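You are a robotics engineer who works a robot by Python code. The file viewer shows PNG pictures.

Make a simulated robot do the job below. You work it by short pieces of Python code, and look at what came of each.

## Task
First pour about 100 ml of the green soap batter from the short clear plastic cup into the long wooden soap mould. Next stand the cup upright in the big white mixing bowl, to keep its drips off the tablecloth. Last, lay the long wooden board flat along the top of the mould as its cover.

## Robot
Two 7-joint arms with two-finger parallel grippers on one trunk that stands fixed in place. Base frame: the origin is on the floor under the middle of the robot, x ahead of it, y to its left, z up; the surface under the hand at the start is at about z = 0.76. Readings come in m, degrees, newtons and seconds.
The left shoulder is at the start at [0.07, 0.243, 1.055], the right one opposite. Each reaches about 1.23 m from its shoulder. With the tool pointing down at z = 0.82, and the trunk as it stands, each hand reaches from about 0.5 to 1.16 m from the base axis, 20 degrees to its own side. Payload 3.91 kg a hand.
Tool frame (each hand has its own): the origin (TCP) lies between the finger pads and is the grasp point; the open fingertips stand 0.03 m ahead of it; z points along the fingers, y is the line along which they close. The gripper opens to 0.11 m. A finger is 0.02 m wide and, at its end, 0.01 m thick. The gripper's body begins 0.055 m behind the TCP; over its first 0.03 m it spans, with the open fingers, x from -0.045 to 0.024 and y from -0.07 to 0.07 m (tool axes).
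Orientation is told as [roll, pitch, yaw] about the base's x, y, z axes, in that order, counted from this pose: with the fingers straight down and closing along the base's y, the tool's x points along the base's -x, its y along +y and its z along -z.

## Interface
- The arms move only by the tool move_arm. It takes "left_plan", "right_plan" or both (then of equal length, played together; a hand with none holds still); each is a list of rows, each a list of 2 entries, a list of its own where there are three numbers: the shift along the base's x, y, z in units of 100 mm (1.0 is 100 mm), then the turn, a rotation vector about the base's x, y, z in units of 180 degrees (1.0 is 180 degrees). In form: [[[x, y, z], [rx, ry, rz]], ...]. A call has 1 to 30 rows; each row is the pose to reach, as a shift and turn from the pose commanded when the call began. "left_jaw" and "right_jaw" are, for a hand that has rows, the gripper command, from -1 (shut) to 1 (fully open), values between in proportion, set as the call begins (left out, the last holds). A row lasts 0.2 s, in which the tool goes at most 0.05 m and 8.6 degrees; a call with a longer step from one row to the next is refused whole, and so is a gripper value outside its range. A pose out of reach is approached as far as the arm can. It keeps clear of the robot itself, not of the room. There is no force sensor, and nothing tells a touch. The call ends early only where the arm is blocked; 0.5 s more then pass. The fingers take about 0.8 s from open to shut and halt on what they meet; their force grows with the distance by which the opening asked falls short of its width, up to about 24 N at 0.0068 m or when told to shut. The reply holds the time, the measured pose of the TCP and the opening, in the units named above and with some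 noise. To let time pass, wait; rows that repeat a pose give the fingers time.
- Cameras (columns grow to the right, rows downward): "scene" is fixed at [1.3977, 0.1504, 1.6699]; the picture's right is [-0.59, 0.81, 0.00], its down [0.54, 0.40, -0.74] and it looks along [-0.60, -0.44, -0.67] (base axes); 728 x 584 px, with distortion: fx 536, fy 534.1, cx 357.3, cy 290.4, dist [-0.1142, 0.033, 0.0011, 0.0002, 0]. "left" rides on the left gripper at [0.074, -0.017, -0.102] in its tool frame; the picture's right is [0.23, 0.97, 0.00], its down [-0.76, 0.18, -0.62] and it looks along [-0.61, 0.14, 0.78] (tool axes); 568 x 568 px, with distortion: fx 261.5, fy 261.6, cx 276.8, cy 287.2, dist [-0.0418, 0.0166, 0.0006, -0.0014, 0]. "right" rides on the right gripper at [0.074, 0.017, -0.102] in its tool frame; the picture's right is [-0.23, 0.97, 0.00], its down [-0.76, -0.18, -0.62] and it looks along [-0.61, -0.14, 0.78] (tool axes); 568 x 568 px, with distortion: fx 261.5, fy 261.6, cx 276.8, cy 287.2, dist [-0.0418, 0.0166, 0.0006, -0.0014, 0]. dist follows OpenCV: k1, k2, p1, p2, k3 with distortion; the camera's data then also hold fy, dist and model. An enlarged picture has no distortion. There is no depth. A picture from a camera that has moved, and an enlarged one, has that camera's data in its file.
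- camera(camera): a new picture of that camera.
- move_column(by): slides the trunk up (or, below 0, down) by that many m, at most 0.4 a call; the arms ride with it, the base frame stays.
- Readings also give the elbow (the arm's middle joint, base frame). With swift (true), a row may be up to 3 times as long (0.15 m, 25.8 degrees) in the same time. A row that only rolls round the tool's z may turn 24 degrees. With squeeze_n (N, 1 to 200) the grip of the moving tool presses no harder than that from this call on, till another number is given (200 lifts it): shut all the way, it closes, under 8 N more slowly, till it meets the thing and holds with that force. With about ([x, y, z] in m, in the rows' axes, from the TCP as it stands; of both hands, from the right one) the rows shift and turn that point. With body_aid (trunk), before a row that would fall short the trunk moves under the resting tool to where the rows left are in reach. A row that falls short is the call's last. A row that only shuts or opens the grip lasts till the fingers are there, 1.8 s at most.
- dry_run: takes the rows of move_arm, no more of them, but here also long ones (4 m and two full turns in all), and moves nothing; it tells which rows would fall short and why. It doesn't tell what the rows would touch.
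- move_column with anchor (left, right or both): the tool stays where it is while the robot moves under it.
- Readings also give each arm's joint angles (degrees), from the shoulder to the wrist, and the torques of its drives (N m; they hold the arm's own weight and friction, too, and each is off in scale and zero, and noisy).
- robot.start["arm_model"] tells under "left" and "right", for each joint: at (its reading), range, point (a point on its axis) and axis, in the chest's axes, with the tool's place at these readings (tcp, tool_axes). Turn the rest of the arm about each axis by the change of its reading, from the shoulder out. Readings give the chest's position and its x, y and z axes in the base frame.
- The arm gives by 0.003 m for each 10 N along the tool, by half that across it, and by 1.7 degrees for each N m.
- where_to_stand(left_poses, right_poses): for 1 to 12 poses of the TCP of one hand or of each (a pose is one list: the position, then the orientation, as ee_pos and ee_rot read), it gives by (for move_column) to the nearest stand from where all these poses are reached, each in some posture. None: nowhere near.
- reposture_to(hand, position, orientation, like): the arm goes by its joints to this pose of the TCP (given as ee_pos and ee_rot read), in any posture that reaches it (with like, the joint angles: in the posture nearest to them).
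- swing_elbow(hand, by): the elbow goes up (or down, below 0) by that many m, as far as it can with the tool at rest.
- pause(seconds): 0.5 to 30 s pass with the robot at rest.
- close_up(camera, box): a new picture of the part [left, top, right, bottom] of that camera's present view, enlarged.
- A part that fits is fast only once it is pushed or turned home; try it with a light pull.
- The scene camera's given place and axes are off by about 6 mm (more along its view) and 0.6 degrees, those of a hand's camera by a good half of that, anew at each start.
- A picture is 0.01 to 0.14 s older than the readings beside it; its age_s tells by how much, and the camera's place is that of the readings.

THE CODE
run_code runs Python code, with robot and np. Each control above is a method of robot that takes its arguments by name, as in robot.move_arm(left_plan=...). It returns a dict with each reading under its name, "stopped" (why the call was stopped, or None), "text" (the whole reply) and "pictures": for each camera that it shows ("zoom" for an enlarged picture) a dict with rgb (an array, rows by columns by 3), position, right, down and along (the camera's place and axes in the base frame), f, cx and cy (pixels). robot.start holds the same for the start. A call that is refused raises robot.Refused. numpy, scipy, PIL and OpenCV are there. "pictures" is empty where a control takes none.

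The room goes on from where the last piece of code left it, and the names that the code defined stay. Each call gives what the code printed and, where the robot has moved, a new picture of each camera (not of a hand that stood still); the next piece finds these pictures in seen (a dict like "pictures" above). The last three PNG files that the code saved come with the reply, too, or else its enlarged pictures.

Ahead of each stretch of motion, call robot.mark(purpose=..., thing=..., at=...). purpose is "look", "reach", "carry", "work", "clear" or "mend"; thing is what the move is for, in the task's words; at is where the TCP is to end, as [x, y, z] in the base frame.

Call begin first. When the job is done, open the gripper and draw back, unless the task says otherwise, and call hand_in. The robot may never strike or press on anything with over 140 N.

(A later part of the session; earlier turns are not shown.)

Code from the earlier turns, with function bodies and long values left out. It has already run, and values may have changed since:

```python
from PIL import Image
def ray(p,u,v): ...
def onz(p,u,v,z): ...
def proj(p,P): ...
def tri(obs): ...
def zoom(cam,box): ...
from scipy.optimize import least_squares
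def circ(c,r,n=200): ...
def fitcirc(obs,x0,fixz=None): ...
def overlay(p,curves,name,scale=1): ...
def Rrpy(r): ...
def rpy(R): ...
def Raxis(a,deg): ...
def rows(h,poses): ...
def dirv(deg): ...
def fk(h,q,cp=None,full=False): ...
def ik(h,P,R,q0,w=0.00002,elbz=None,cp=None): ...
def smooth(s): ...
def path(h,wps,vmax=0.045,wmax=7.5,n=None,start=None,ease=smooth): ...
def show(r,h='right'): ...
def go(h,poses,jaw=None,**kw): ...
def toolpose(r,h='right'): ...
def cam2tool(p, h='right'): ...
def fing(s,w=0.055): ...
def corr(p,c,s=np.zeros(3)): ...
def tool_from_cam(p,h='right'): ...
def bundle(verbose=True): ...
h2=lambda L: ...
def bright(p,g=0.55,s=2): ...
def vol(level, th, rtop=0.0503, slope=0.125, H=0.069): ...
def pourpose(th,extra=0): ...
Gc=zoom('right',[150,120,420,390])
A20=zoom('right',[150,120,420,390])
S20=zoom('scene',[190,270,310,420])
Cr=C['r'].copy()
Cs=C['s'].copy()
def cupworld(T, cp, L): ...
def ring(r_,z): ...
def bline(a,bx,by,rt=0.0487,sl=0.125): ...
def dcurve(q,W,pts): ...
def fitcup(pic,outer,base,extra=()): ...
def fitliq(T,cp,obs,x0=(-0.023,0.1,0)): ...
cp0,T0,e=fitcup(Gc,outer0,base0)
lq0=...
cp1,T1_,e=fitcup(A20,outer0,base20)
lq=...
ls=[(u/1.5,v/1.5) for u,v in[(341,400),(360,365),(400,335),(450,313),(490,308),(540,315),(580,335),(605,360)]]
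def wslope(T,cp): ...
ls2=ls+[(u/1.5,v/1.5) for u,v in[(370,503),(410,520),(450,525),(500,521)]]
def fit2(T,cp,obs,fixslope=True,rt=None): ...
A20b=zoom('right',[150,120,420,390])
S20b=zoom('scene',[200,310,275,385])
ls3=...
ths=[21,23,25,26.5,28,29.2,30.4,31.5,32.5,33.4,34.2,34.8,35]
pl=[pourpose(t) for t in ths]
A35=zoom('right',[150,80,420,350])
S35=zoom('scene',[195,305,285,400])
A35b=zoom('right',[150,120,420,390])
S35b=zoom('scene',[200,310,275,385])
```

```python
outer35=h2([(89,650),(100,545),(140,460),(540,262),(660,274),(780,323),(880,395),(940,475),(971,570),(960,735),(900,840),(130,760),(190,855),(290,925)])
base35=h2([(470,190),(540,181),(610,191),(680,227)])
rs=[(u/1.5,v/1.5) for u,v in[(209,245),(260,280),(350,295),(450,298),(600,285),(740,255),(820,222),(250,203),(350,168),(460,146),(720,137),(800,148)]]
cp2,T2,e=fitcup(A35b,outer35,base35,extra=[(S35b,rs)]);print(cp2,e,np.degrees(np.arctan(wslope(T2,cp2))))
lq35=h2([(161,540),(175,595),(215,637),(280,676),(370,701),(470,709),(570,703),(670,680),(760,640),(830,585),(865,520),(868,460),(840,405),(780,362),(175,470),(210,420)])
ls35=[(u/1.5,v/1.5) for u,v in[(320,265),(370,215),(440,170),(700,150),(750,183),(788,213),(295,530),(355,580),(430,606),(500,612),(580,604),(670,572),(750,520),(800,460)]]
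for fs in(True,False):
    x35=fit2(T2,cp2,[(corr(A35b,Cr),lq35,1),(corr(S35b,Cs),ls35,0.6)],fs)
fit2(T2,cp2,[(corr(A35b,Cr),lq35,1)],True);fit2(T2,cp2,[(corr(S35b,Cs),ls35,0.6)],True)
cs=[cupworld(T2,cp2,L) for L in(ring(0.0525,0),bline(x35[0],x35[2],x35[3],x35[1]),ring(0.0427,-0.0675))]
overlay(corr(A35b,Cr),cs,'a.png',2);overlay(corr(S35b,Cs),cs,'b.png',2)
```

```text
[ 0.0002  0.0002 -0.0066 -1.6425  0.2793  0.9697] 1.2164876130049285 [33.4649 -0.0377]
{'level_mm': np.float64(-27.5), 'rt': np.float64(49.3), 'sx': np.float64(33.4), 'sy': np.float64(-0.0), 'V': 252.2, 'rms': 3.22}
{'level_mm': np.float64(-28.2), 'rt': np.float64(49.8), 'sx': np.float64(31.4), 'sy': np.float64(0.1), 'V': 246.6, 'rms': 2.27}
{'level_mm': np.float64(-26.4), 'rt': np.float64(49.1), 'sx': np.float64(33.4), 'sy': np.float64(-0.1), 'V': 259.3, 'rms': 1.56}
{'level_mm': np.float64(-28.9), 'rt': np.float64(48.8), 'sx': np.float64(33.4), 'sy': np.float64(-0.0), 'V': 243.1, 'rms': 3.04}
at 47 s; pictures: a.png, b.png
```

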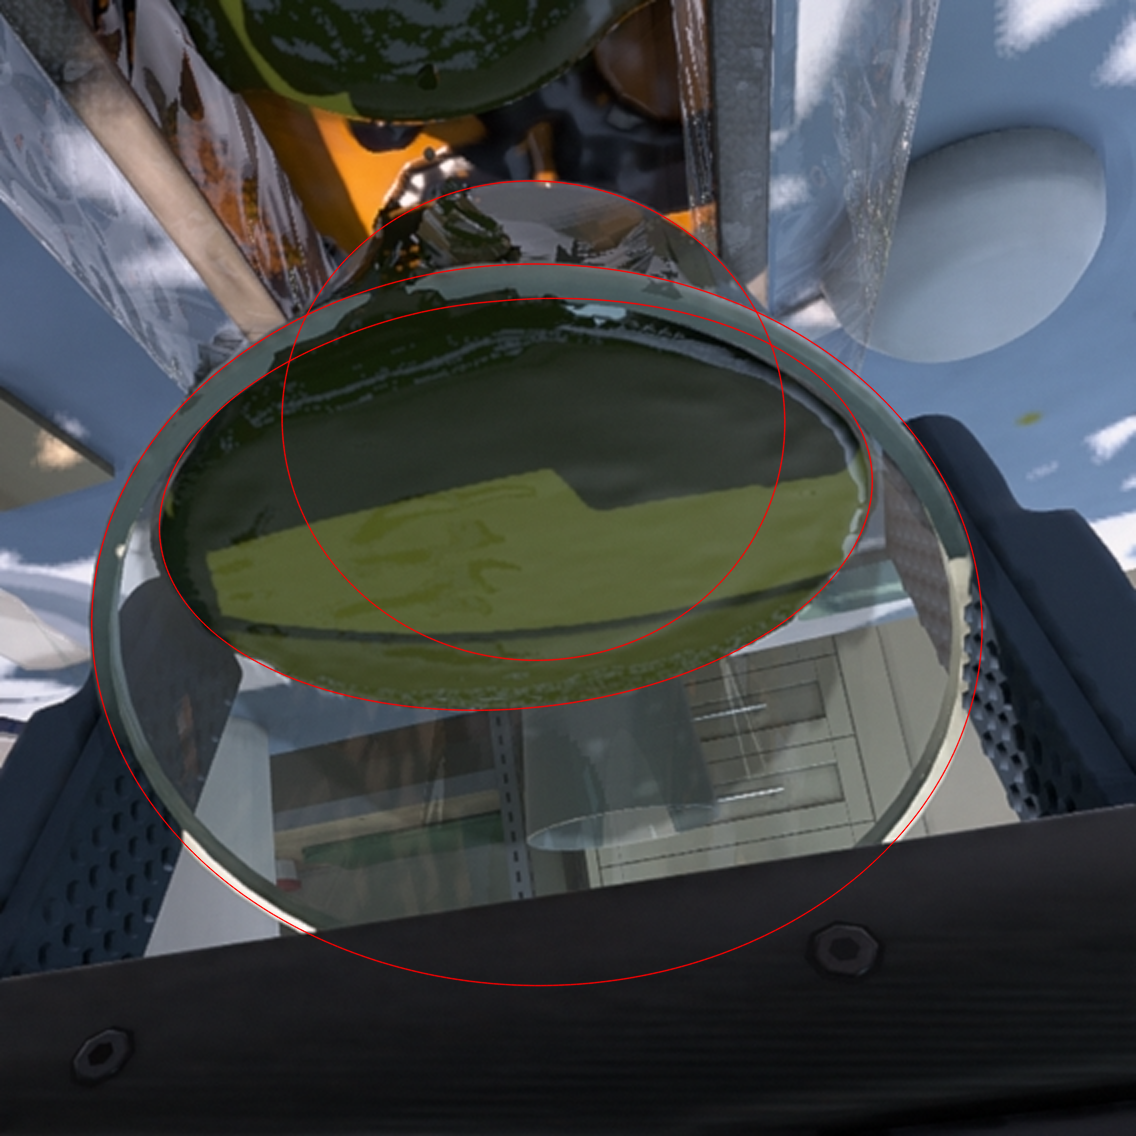

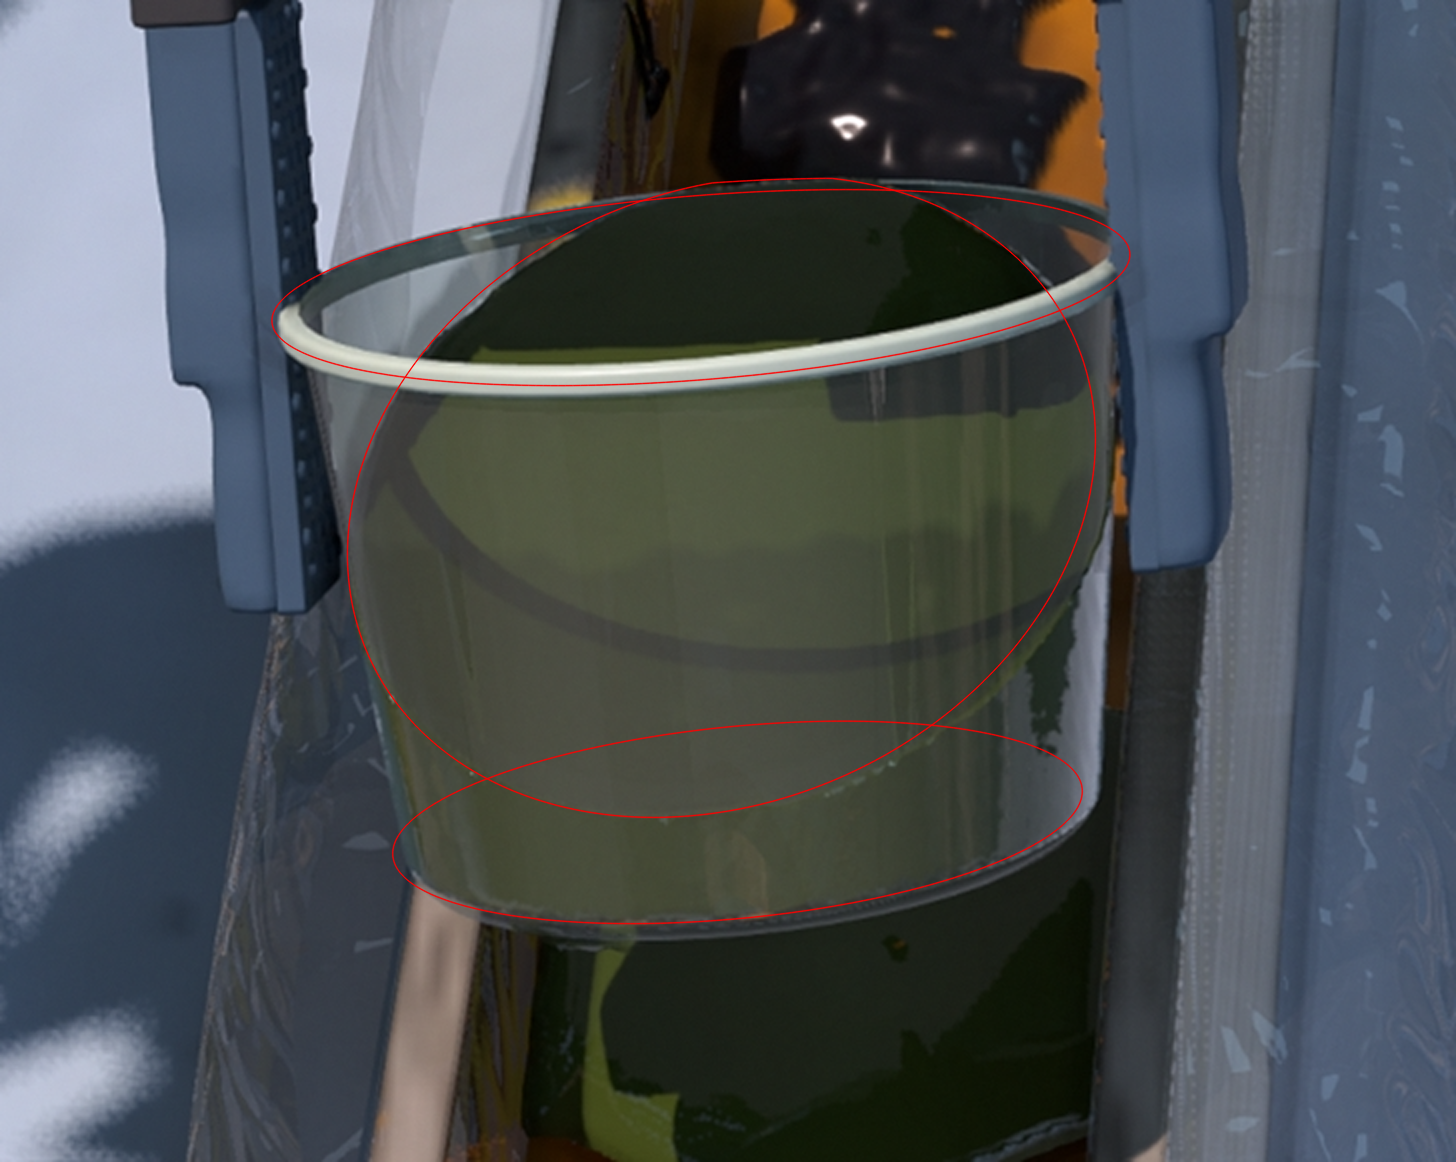

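```python
pl=[pourpose(t) for t in [35.5,36.4,37.4,38.4,39.4,40.4,41.2,41.8,42]]
r=go('right',pl)
A42a=zoom('right',[130,0,420,340])
Image.fromarray(bright(A42a,0.7,1.6)).save('a.png')
```

```text
t 51.4 stopped None pos [0.979, -0.4374, 0.9393] rot [0.0, -41.8, 39.9] w 0.0987 q [82.1, 56.0, -73.6, 79.5, 97.2, -58.5, -20.6] elbow [0.3978, -0.6705, 1.0188] chest [0.0099, -0.0016, 1.0531]
   cmd [ 0.9789 -0.4386  0.94  ] [  0. -42.  40.] tau [46.82, 5.05, 21.9, 4.39, 0.32, 0.93, 0.1]
at 52 s; pictures: scene, right, a.png
```

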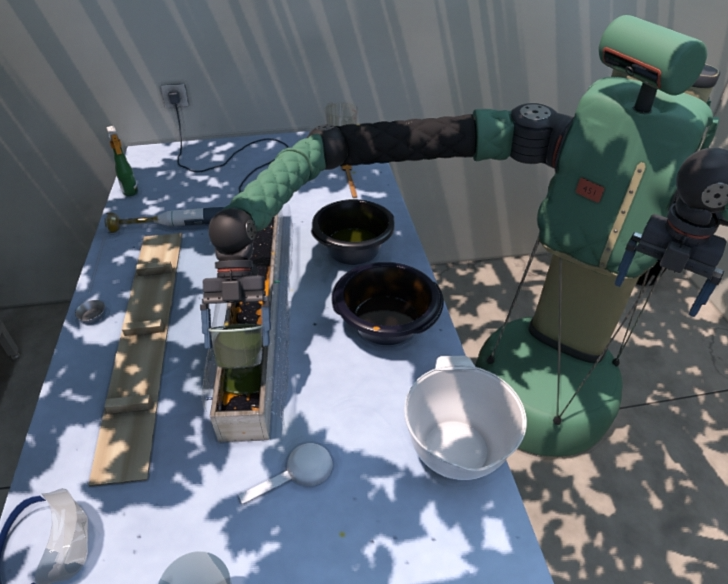

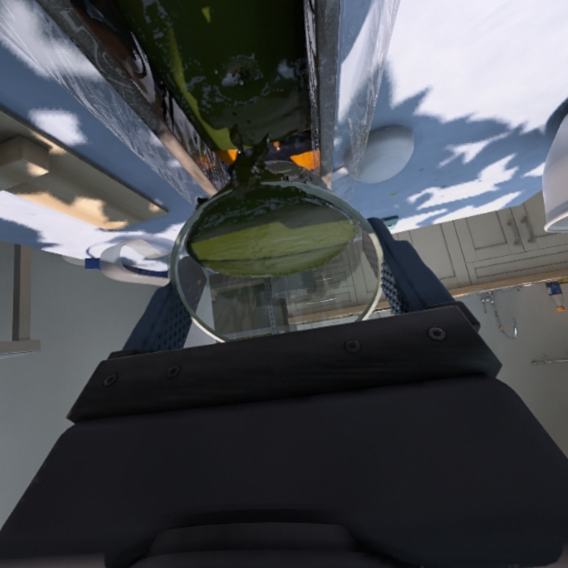

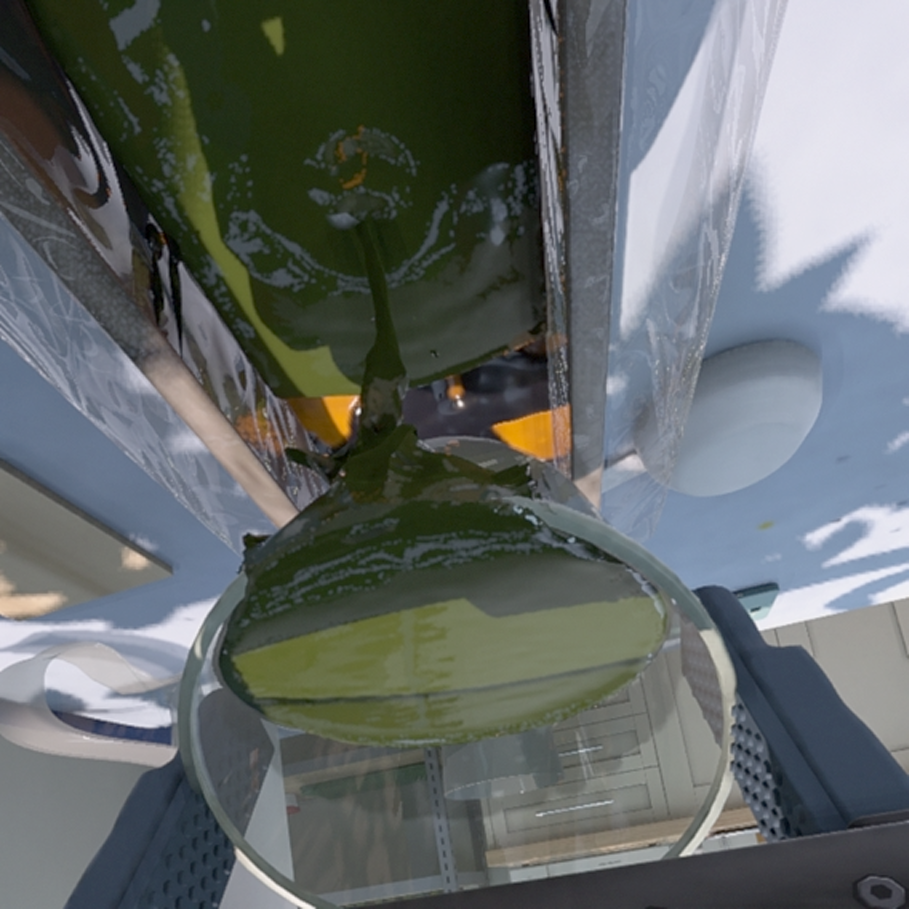

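```python
S42=zoom('scene',[200,310,275,385]);Image.fromarray(bright(S42,0.7,1.5)).save('b.png')
A42=zoom('right',[150,120,420,390])
Image.fromarray(bright(A42,0.7)).save('a.png')
```

```text
at 56 s; pictures: b.png, a.png
```

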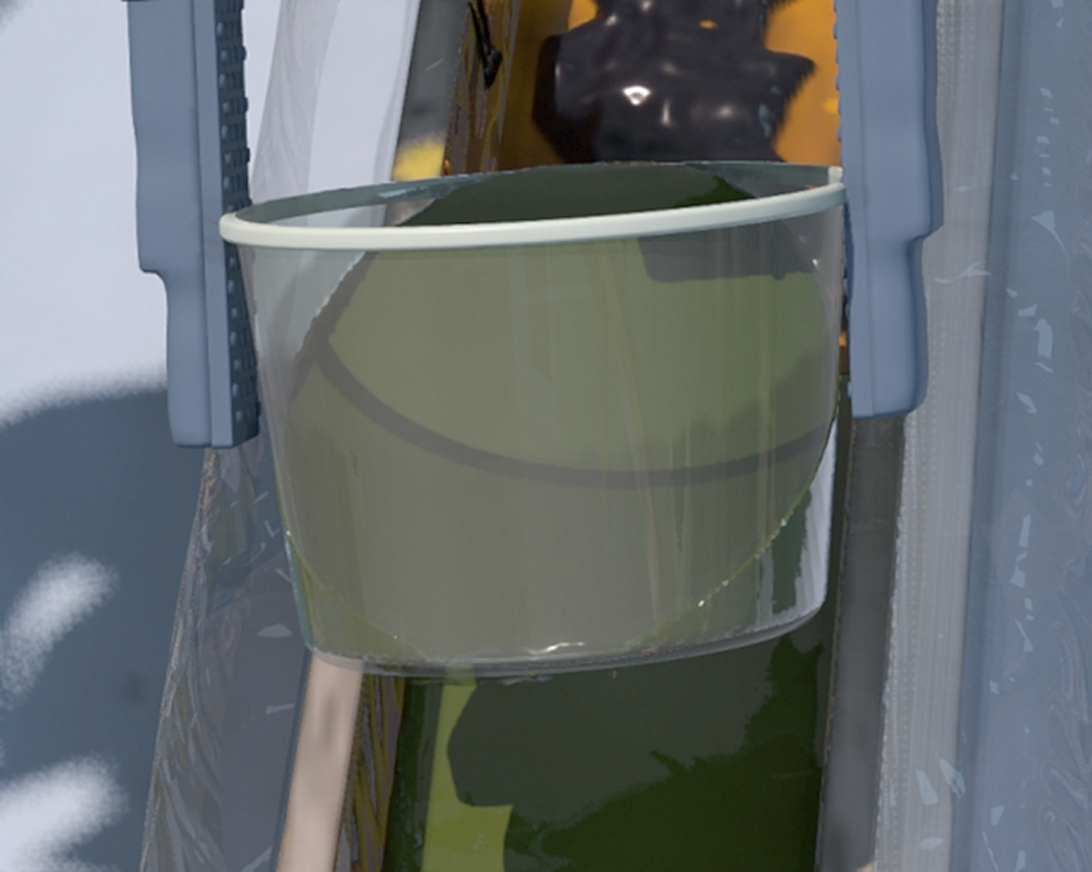

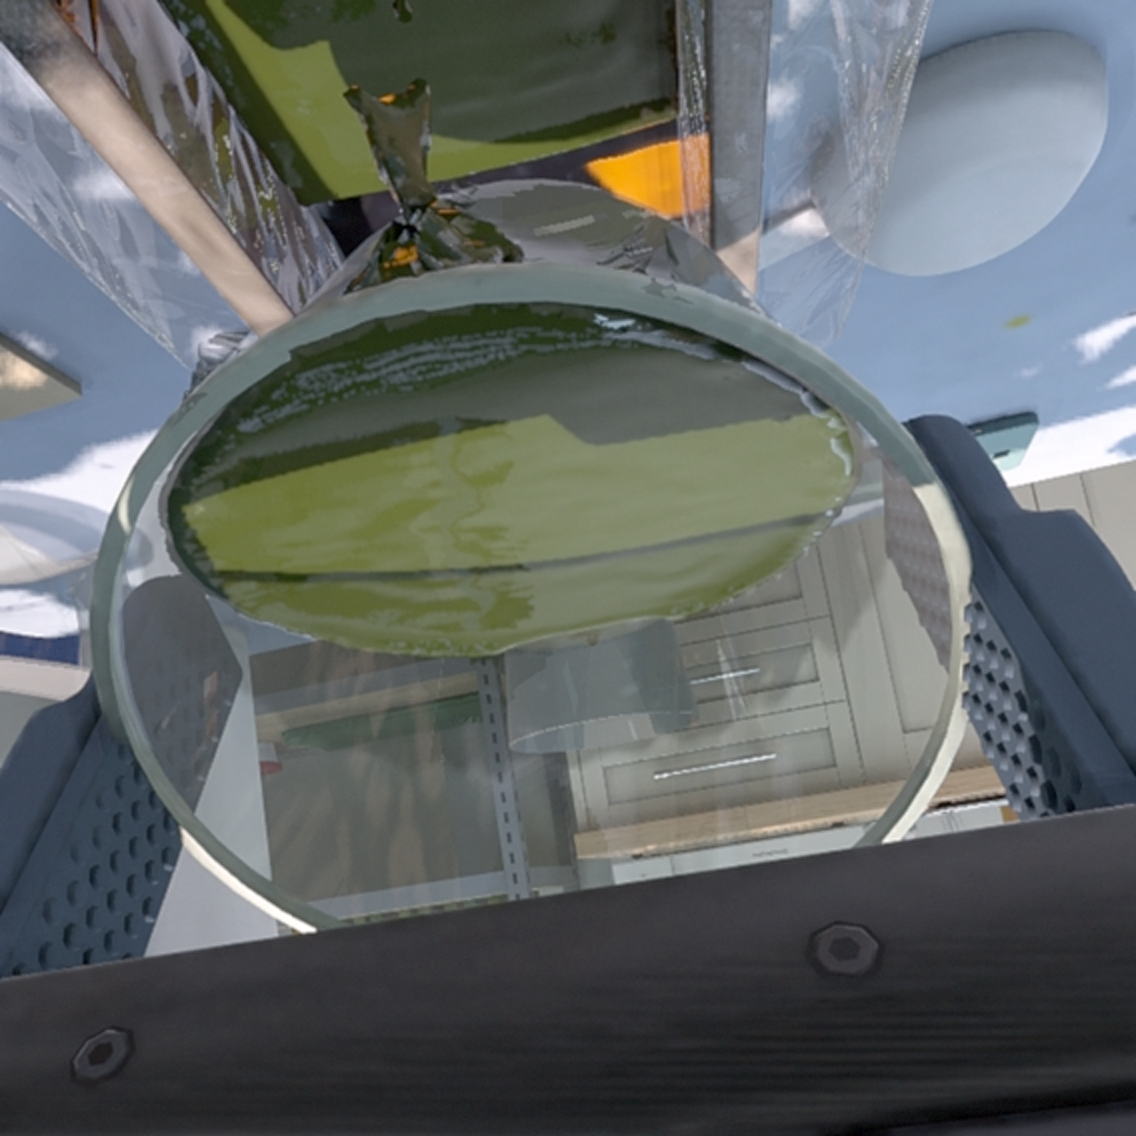

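```python
base42=h2([(470,188),(540,179),(610,190),(680,226)])
rs42=[(u/1.5,v/1.5) for u,v in[(219,226),(270,240),(360,245),(460,243),(600,233),(740,217),(820,201),(280,203),(400,183),(500,173),(720,164),(800,167)]]
cp3,T3,e=fitcup(A42,outer35,base42,extra=[(S42,rs42)]);print(cp3,e,np.degrees(np.arctan(wslope(T3,cp3))))
lq42=h2([(167,510),(180,560),(225,602),(290,632),(370,651),(450,657),(700,612),(770,574),(825,528),(853,470),(845,425),(800,383),(185,455),(225,410)])
ls42=[(u/1.5,v/1.5) for u,v in[(292,395),(310,335),(345,280),(410,220),(440,197),(740,185),(290,535),(320,585),(395,635),(660,630),(702,603),(760,553),(800,497),(828,430)]]
for fs in(True,False):
    x42=fit2(T3,cp3,[(corr(A42,Cr),lq42,1),(corr(S42,Cs),ls42,0.6)],fs)
fit2(T3,cp3,[(corr(A42,Cr),lq42,1)],True);fit2(T3,cp3,[(corr(S42,Cs),ls42,0.6)],True)
cs=[cupworld(T3,cp3,L) for L in(ring(0.0525,0),bline(x42[0],x42[2],x42[3],x42[1]),ring(0.0427,-0.0675))]
overlay(corr(A42,Cr),cs,'a.png',2);overlay(corr(S42,Cs),cs,'b.png',2)
```

```text
[ 0.0004  0.0003 -0.0069 -1.6646  0.1923  0.9663] 1.039106193507204 [40.6017 -0.2714]
{'level_mm': np.float64(-35.5), 'rt': np.float64(49.1), 'sx': np.float64(40.6), 'sy': np.float64(-0.3), 'V': 204.2, 'rms': 4.67}
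{'level_mm': np.float64(-36.1), 'rt': np.float64(49.6), 'sx': np.float64(38.0), 'sy': np.float64(0.4), 'V': 198.7, 'rms': 3.99}
{'level_mm': np.float64(-34.1), 'rt': np.float64(48.8), 'sx': np.float64(40.6), 'sy': np.float64(-0.3), 'V': 213.1, 'rms': 1.49}
{'level_mm': np.float64(-38.7), 'rt': np.float64(48.9), 'sx': np.float64(40.6), 'sy': np.float64(-0.3), 'V': 184.5, 'rms': 4.54}
at 56 s; pictures: a.png, b.png
```

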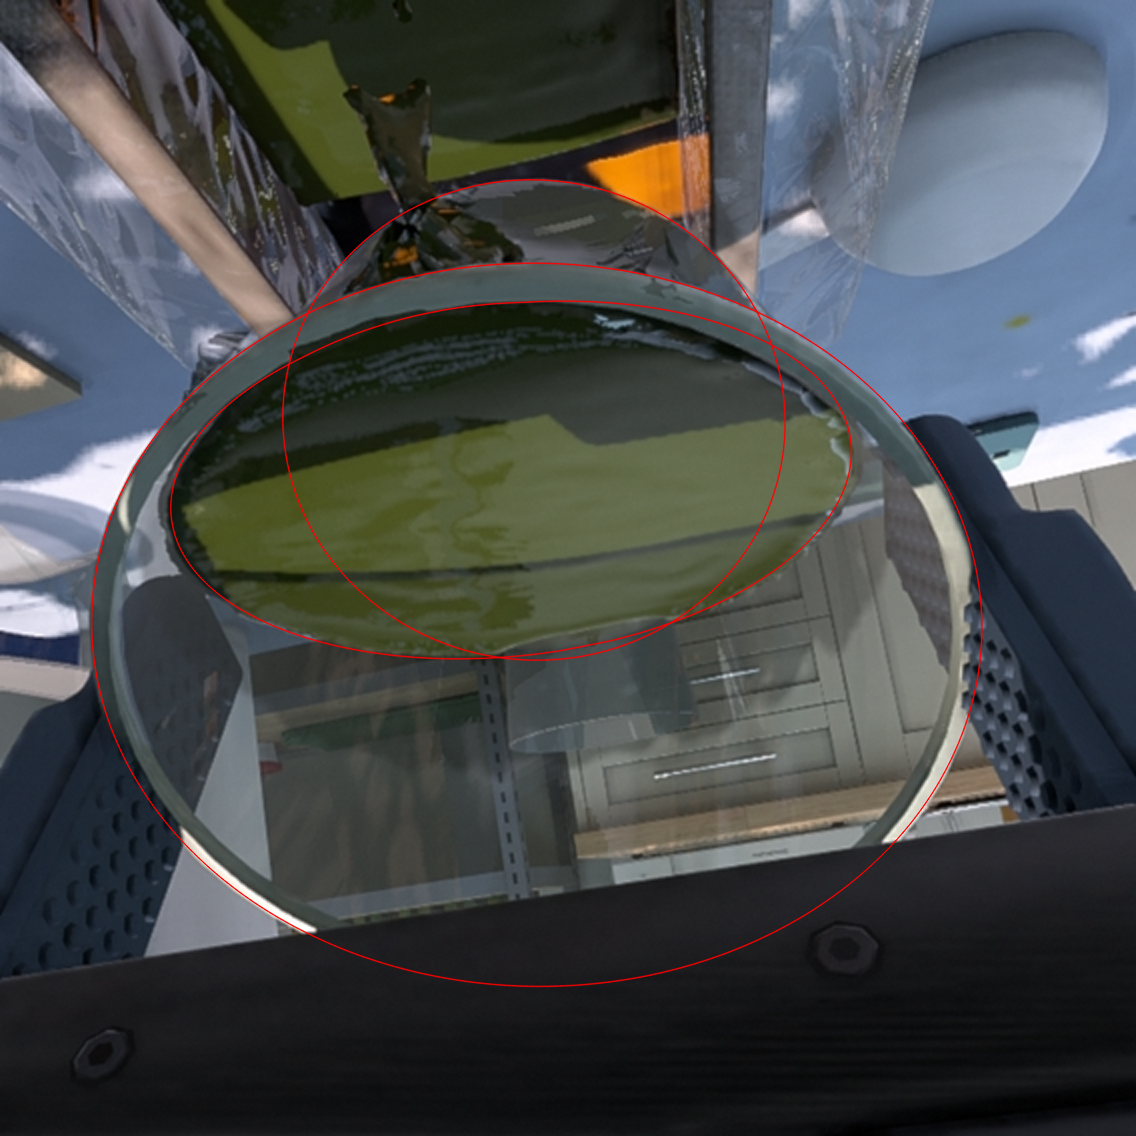

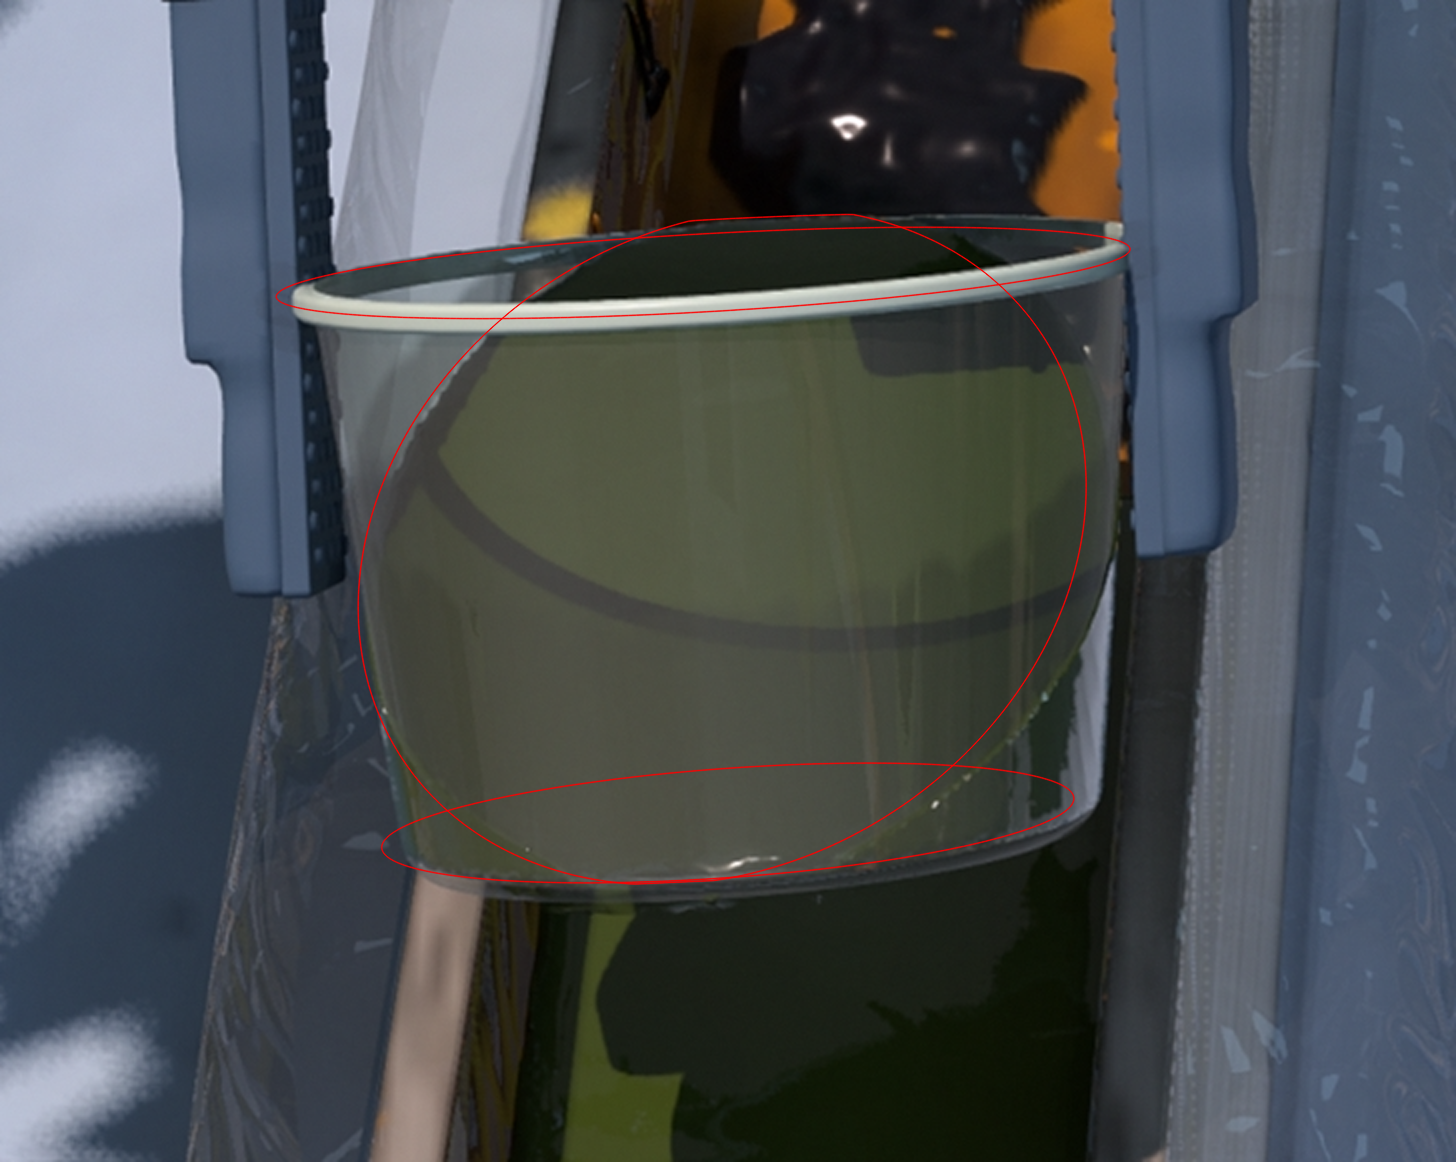

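```python
s15=lambda L:[(u/1.5,v/1.5) for u,v in L]
SC={20:(S20b,T1_,cp1,s15([(216,290),(250,355),(330,389),(430,399),(560,389),(700,352),(790,298),(280,202),(400,140),(520,113),(620,108),(740,124),(800,152)]),s15([(345,700),(420,741),(530,753),(650,738),(750,698),(815,640)]),ls3),
    35:(S35b,T2,cp2,s15([(218,248),(260,271),(350,285),(450,287),(600,274),(740,245),(820,214),(260,208),(350,177),(440,158),(740,146),(800,157)]),s15([(335,675),(400,700),(500,706),(620,695),(730,667),(805,625)]),ls35),
    42:(S42,T3,cp3,s15([(229,227),(270,233),(360,238),(460,236),(600,226),(740,210),(820,196),(290,208),(400,190),(760,171),(810,174)]),s15([(330,660),(400,673),(500,675),(620,666),(730,646),(805,620)]),ls42)}
def scenefit(Hc=0.0705,rb=0.0418):
    out={}
    for k,(p,T,cp,rimp,basep,lqp) in SC.items():
        q=corr(p,Cs)
        def res(x):
            T_=(T[0]+x[:3],T[1]);c=cp+[0,0,0,x[3],x[4],0]
            return np.r_[dcurve(q,cupworld(T_,c,ring(0.0513,0)),rimp),dcurve(q,cupworld(T_,c,ring(rb,-Hc)),basep),x[:3]/0.002,x[3:]/0.7]
        s=least_squares(res,np.zeros(5),x_scale=[.001]*3+[1,1]);x=s.x
        out[k]=((T[0]+x[:3],T[1]),cp+[0,0,0,x[3],x[4],0],s.cost,x)
    return out
for Hc in(0.069,0.070,0.071):
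    for rb in (0.041,0.042,0.043):
        print(Hc,rb,[round(v[2],1) for v in scenefit(Hc,rb).values()])
o=scenefit(0.070,0.042)
for k,(T_,c,_,x) in o.items():
    print(k,x,np.degrees(np.arctan(wslope(T_,c))))
    for fs in(True,False): xx=fit2(T_,c,[(corr(SC[k][0],Cs),SC[k][5],0.6)],fs,rt=0.049)
    overlay(corr(SC[k][0],Cs),[cupworld(T_,c,L) for L in(ring(0.0513,0),bline(xx[0],xx[2],xx[3],xx[1]),ring(0.042,-0.07))],f's{k}.png',1.5)
```

```text
0.069 0.041 [np.float64(33.3), np.float64(28.5), np.float64(20.7)]
0.069 0.042 [np.float64(14.2), np.float64(24.1), np.float64(19.3)]
0.069 0.043 [np.float64(10.4), np.float64(26.1), np.float64(20.1)]
0.07 0.041 [np.float64(19.6), np.float64(8.7), np.float64(8.9)]
0.07 0.042 [np.float64(11.8), np.float64(14.8), np.float64(14.3)]
0.07 0.043 [np.float64(19.7), np.float64(27.4), np.float64(21.7)]
0.071 0.041 [np.float64(22.7), np.float64(13.2), np.float64(23.4)]
0.071 0.042 [np.float64(25.8), np.float64(29.7), np.float64(35.7)]
0.071 0.043 [np.float64(45.0), np.float64(53.1), np.float64(49.8)]
20 [-0.0025 -0.0006 -0.0011  0.1268 -0.924 ] [19.475   0.9484]
{'level_mm': np.float64(-23.4), 'rt': np.float64(49.0), 'sx': np.float64(19.5), 'sy': np.float64(1.0), 'V': 275.0, 'rms': 1.85}
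{'level_mm': np.float64(-23.2), 'rt': np.float64(49.0), 'sx': np.float64(19.0), 'sy': np.float64(1.4), 'V': 275.7, 'rms': 1.69}
35 [-0.0019 -0.0007 -0.0019 -0.068  -0.8488] [33.3996  0.794 ]
{'level_mm': np.float64(-29.0), 'rt': np.float64(49.0), 'sx': np.float64(33.4), 'sy': np.float64(0.8), 'V': 242.6, 'rms': 2.52}
{'level_mm': np.float64(-28.8), 'rt': np.float64(49.0), 'sx': np.float64(32.7), 'sy': np.float64(1.4), 'V': 243.4, 'rms': 2.19}
42 [-0.0029 -0.0005 -0.0028  0.3086 -0.7554] [40.9109  0.467 ]
{'level_mm': np.float64(-36.9), 'rt': np.float64(49.0), 'sx': np.float64(40.9), 'sy': np.float64(0.5), 'V': 196.1, 'rms': 2.58}
{'level_mm': np.float64(-36.6), 'rt': np.float64(49.0), 'sx': np.float64(39.8), 'sy': np.float64(1.6), 'V': 197.1, 'rms': 2.04}
at 56 s; pictures: s20.png, s35.png, s42.png
```

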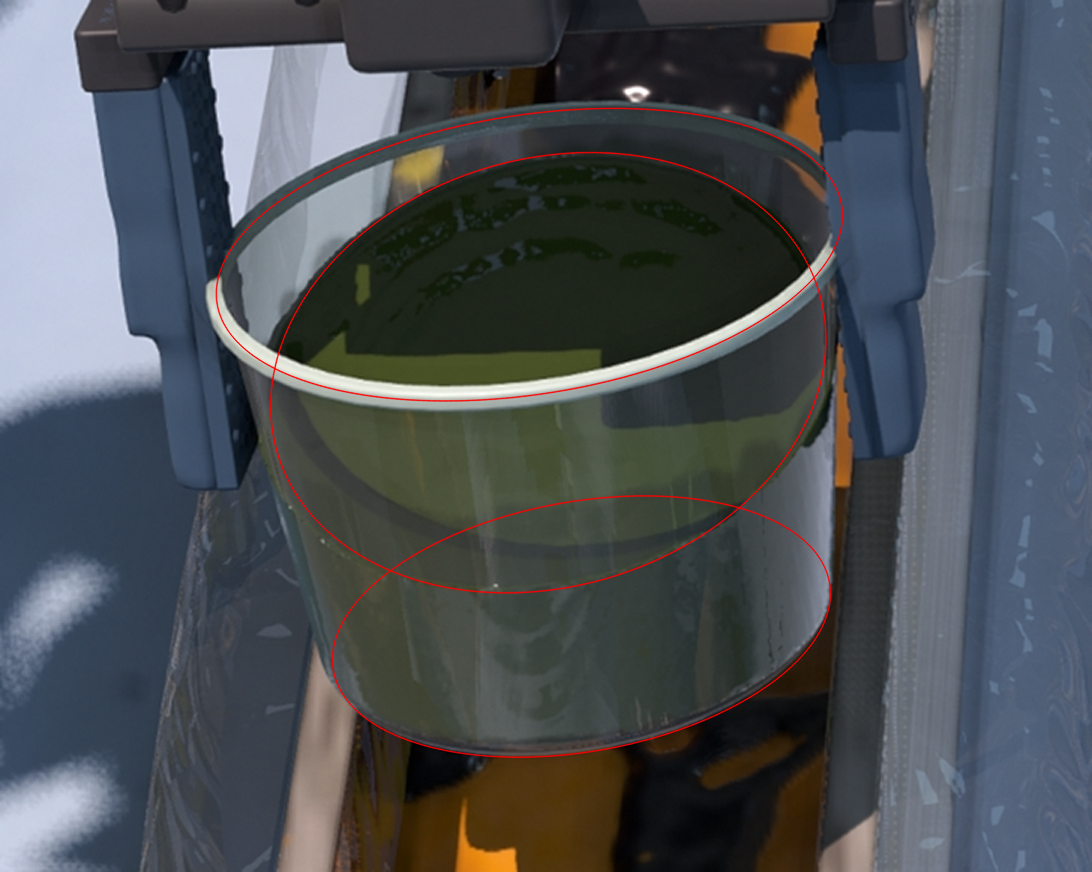

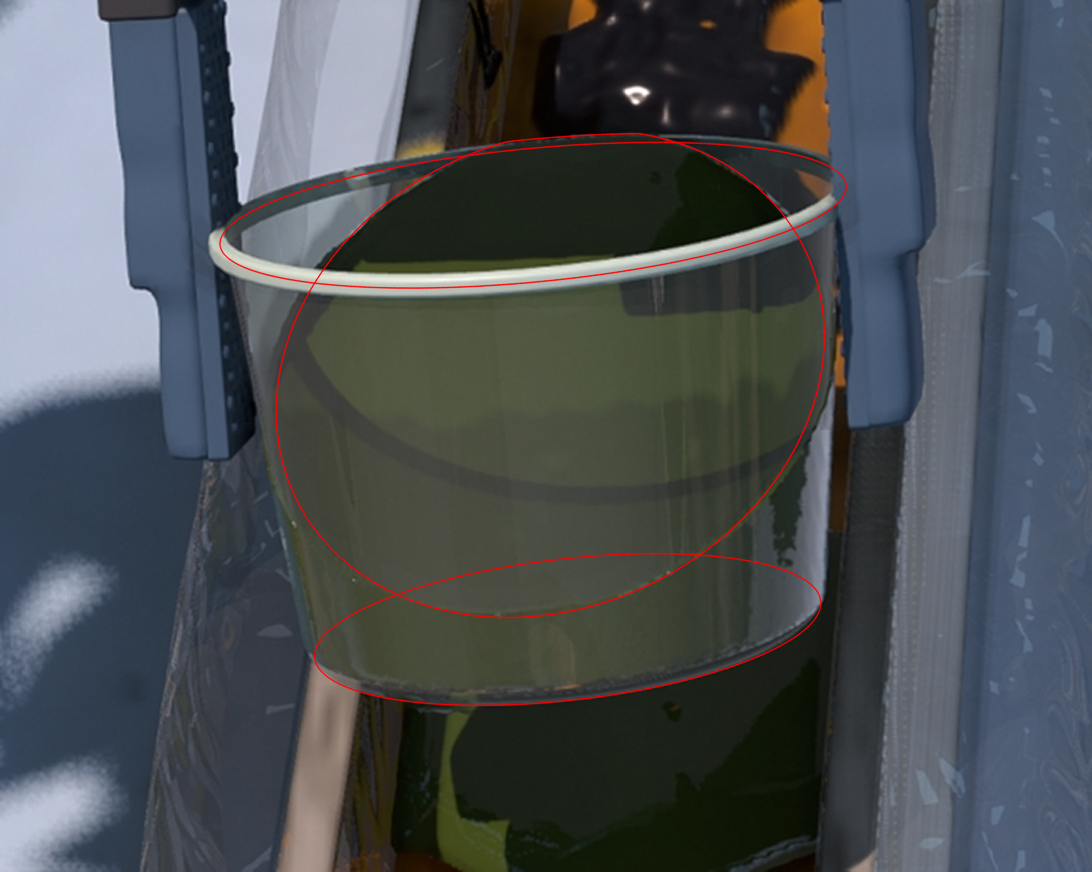

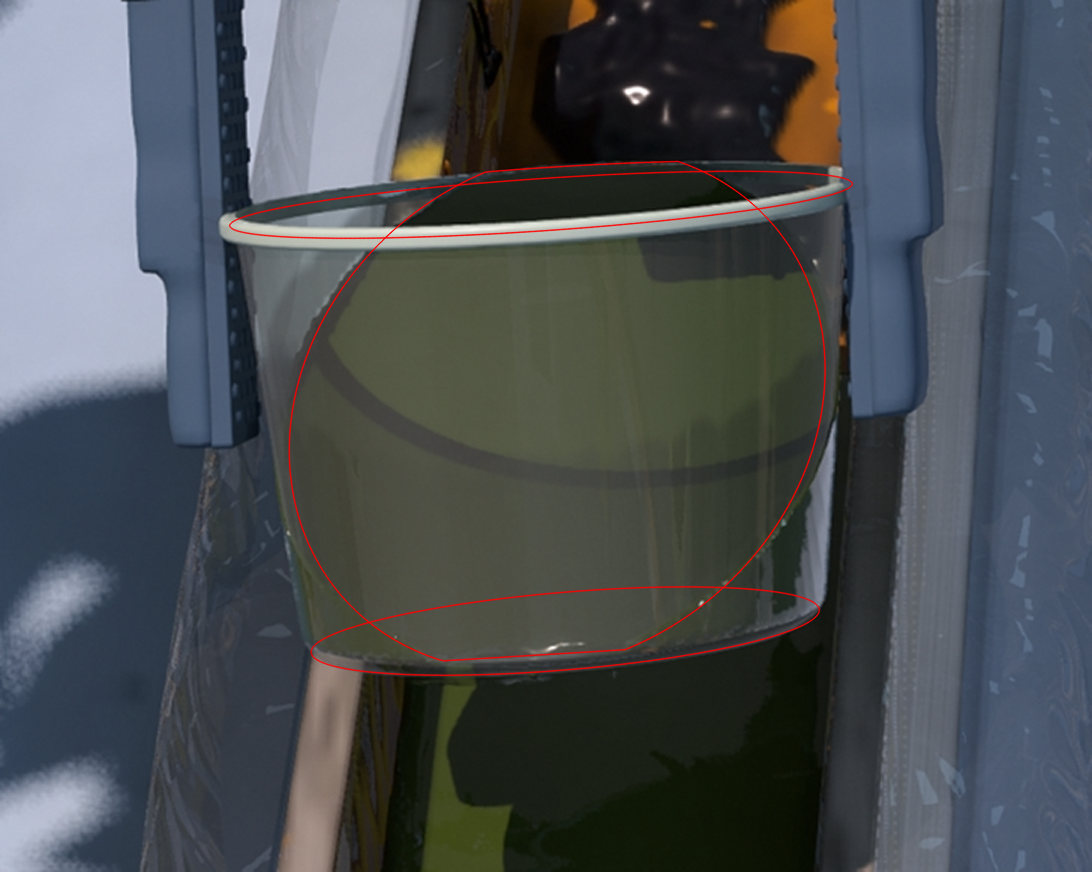

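```python
pl=[pourpose(t) for t in [42.5,43.3,44.2,45.0,45.4]]
r=go('right',pl)
r=robot.pause(seconds=2.5)
S45=zoom('scene',[200,310,275,385]);Image.fromarray(bright(S45,0.7,1.5)).save('b.png')
A45=zoom('right',[150,120,420,390])
Image.fromarray(bright(A45,0.7)).save('a.png')
```

```text
t 60.4 stopped None pos [0.9784, -0.44, 0.9387] rot [0.0, -45.4, 40.3] w 0.0983 q [81.4, 57.0, -73.3, 80.3, 99.0, -55.1, -21.9] elbow [0.3912, -0.6773, 1.0102] chest [0.0105, -0.0016, 1.049]
   cmd [ 0.9775 -0.4397  0.9392] [  0.  -45.4  40. ] tau [46.21, 4.09, 22.3, 2.73, 0.23, 1.04, 0.01]
at 65 s; pictures: scene, right, b.png, a.png
```

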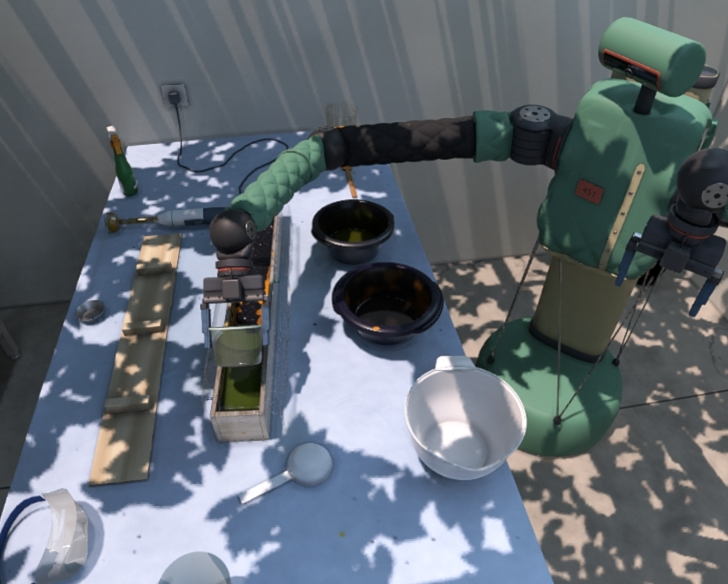

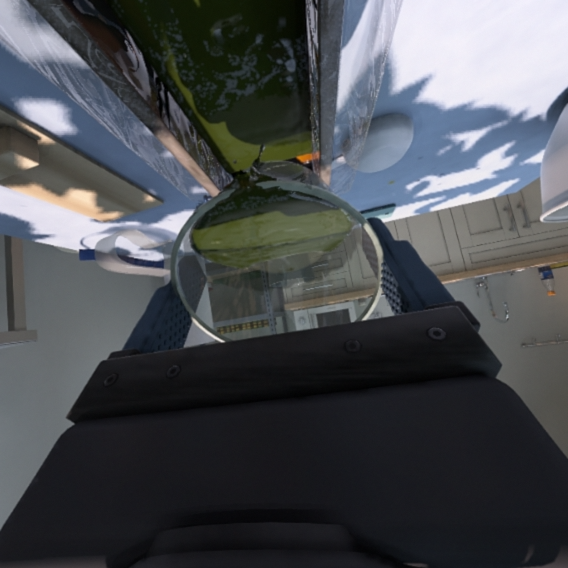

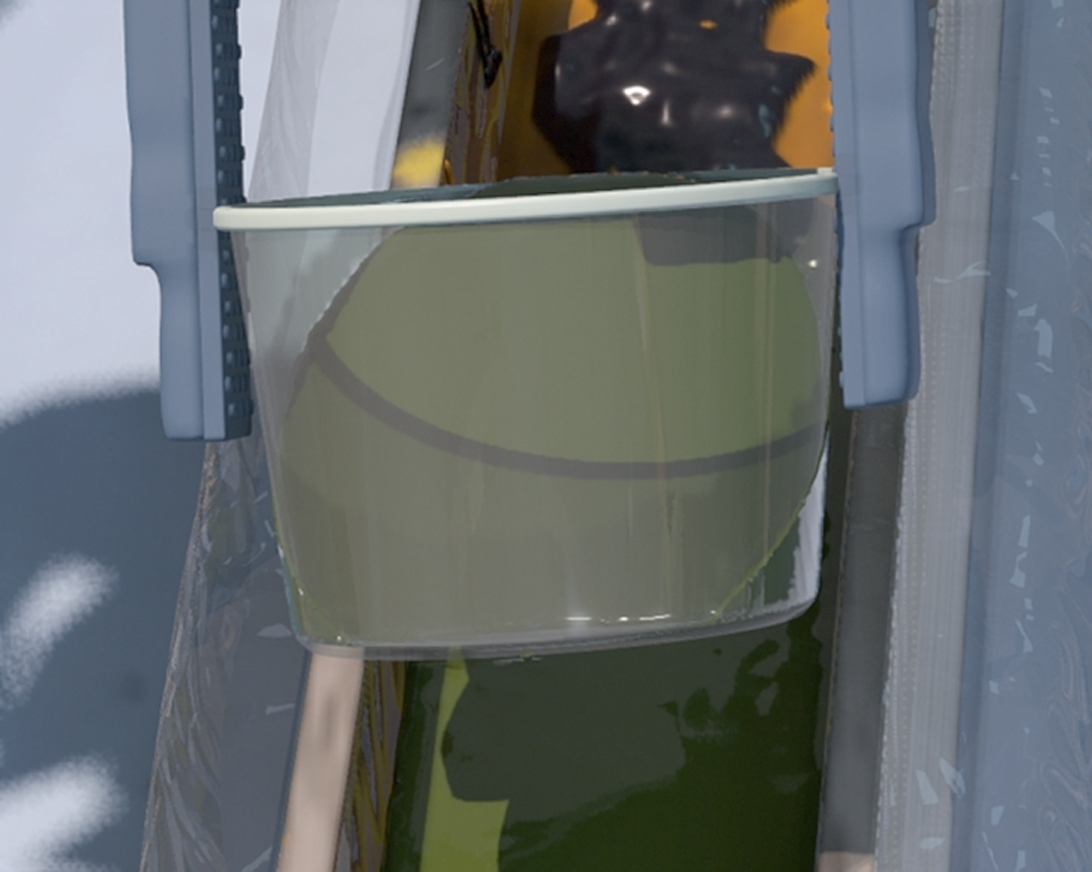

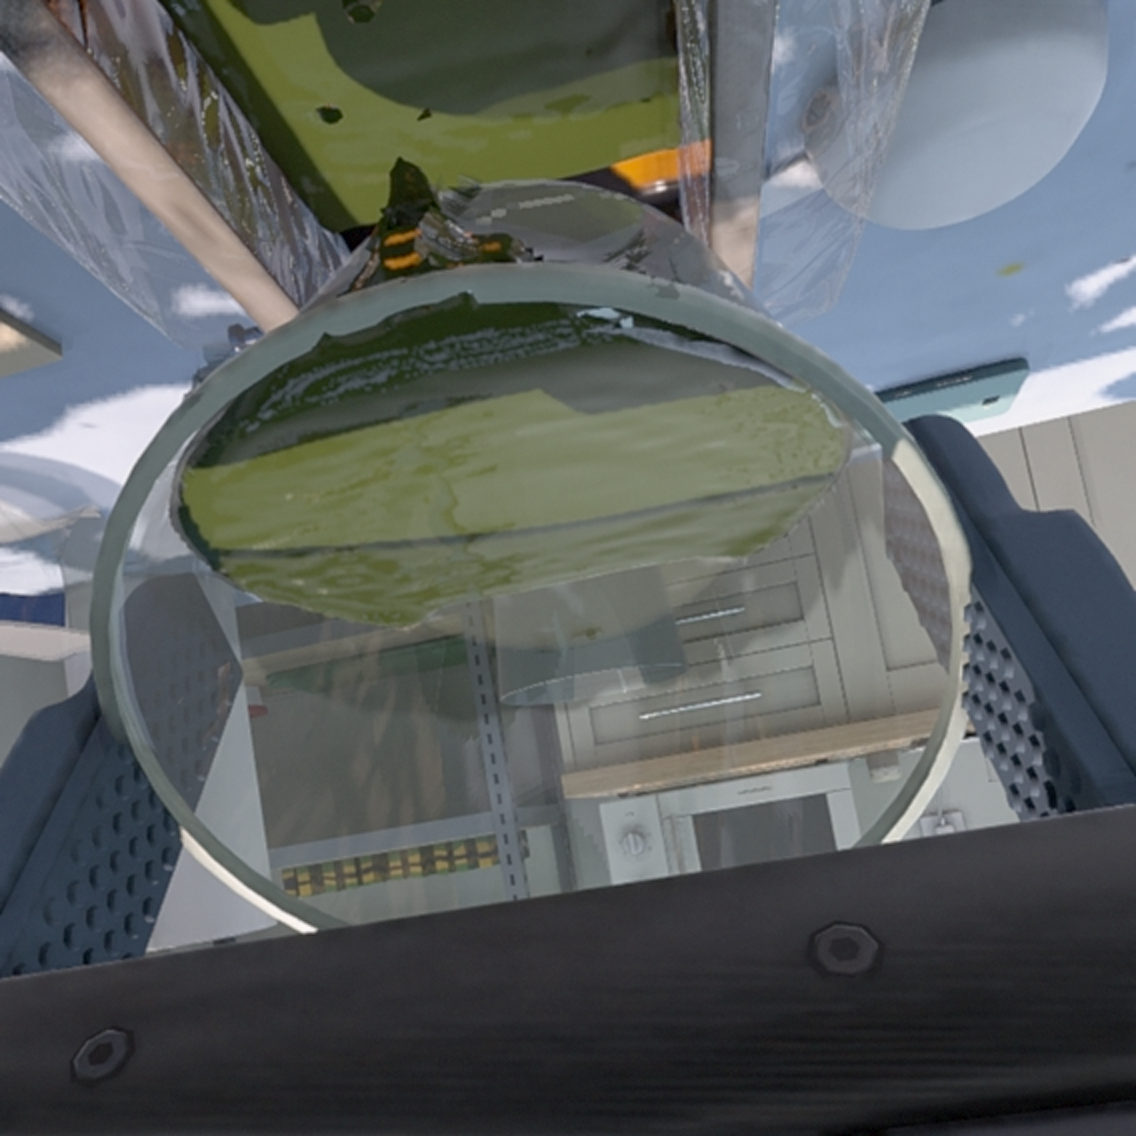

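```python
cp4,T4,e=fitcup(A45,outer35,base42);cp4[4]=cp3[4];print(cp4,e,np.degrees(np.arctan(wslope(T4,cp4))))
lq45=h2([(177,495),(190,550),(235,588),(300,611),(370,624),(765,545),(810,508),(840,465),(843,430),(810,392),(190,450),(225,410)])
fit2(T4,cp4,[(corr(A45,Cr),lq45,1)],True)
ls45=s15([(288,410),(308,345),(345,288),(385,243),(282,550),(300,597),(335,632),(722,612),(765,563),(800,505),(822,440)])
SC[45]=(S45,T4,cp4,s15([(224,217),(270,219),(360,217),(460,212),(600,201),(740,189),(820,182),(440,193),(520,185),(700,176)]),s15([(330,648),(400,657),(500,656),(620,646),(730,630),(800,612)]),ls45)
o=scenefit(0.070,0.042);k=45;T_,c,_,x=o[k]
print(x,np.degrees(np.arctan(wslope(T_,c))))
for fs in(False,True): xx=fit2(T_,c,[(corr(S45,Cs),ls45,0.6)],fs,rt=0.049)
overlay(corr(S45,Cs),[cupworld(T_,c,L) for L in(ring(0.0513,0),bline(xx[0],xx[2],xx[3],xx[1]),ring(0.042,-0.07))],'a.png',1.5)
```

```text
[ 0.0007  0.0004 -0.0076 -1.4472  0.1923  0.9595] 1.0269653055215773 [44.0578 -0.0884]
{'level_mm': np.float64(-39.6), 'rt': np.float64(48.9), 'sx': np.float64(44.1), 'sy': np.float64(-0.1), 'V': 183.2, 'rms': 1.53}
[-0.0006 -0.0001 -0.0017 -0.4551 -0.9032] [43.6056  0.7865]
{'level_mm': np.float64(-43.7), 'rt': np.float64(49.0), 'sx': np.float64(44.8), 'sy': np.float64(3.7), 'V': 161.3, 'rms': 2.7}
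{'level_mm': np.float64(-41.8), 'rt': np.float64(49.0), 'sx': np.float64(43.6), 'sy': np.float64(0.8), 'V': 170.0, 'rms': 2.18}
at 65 s; pictures: a.png
```

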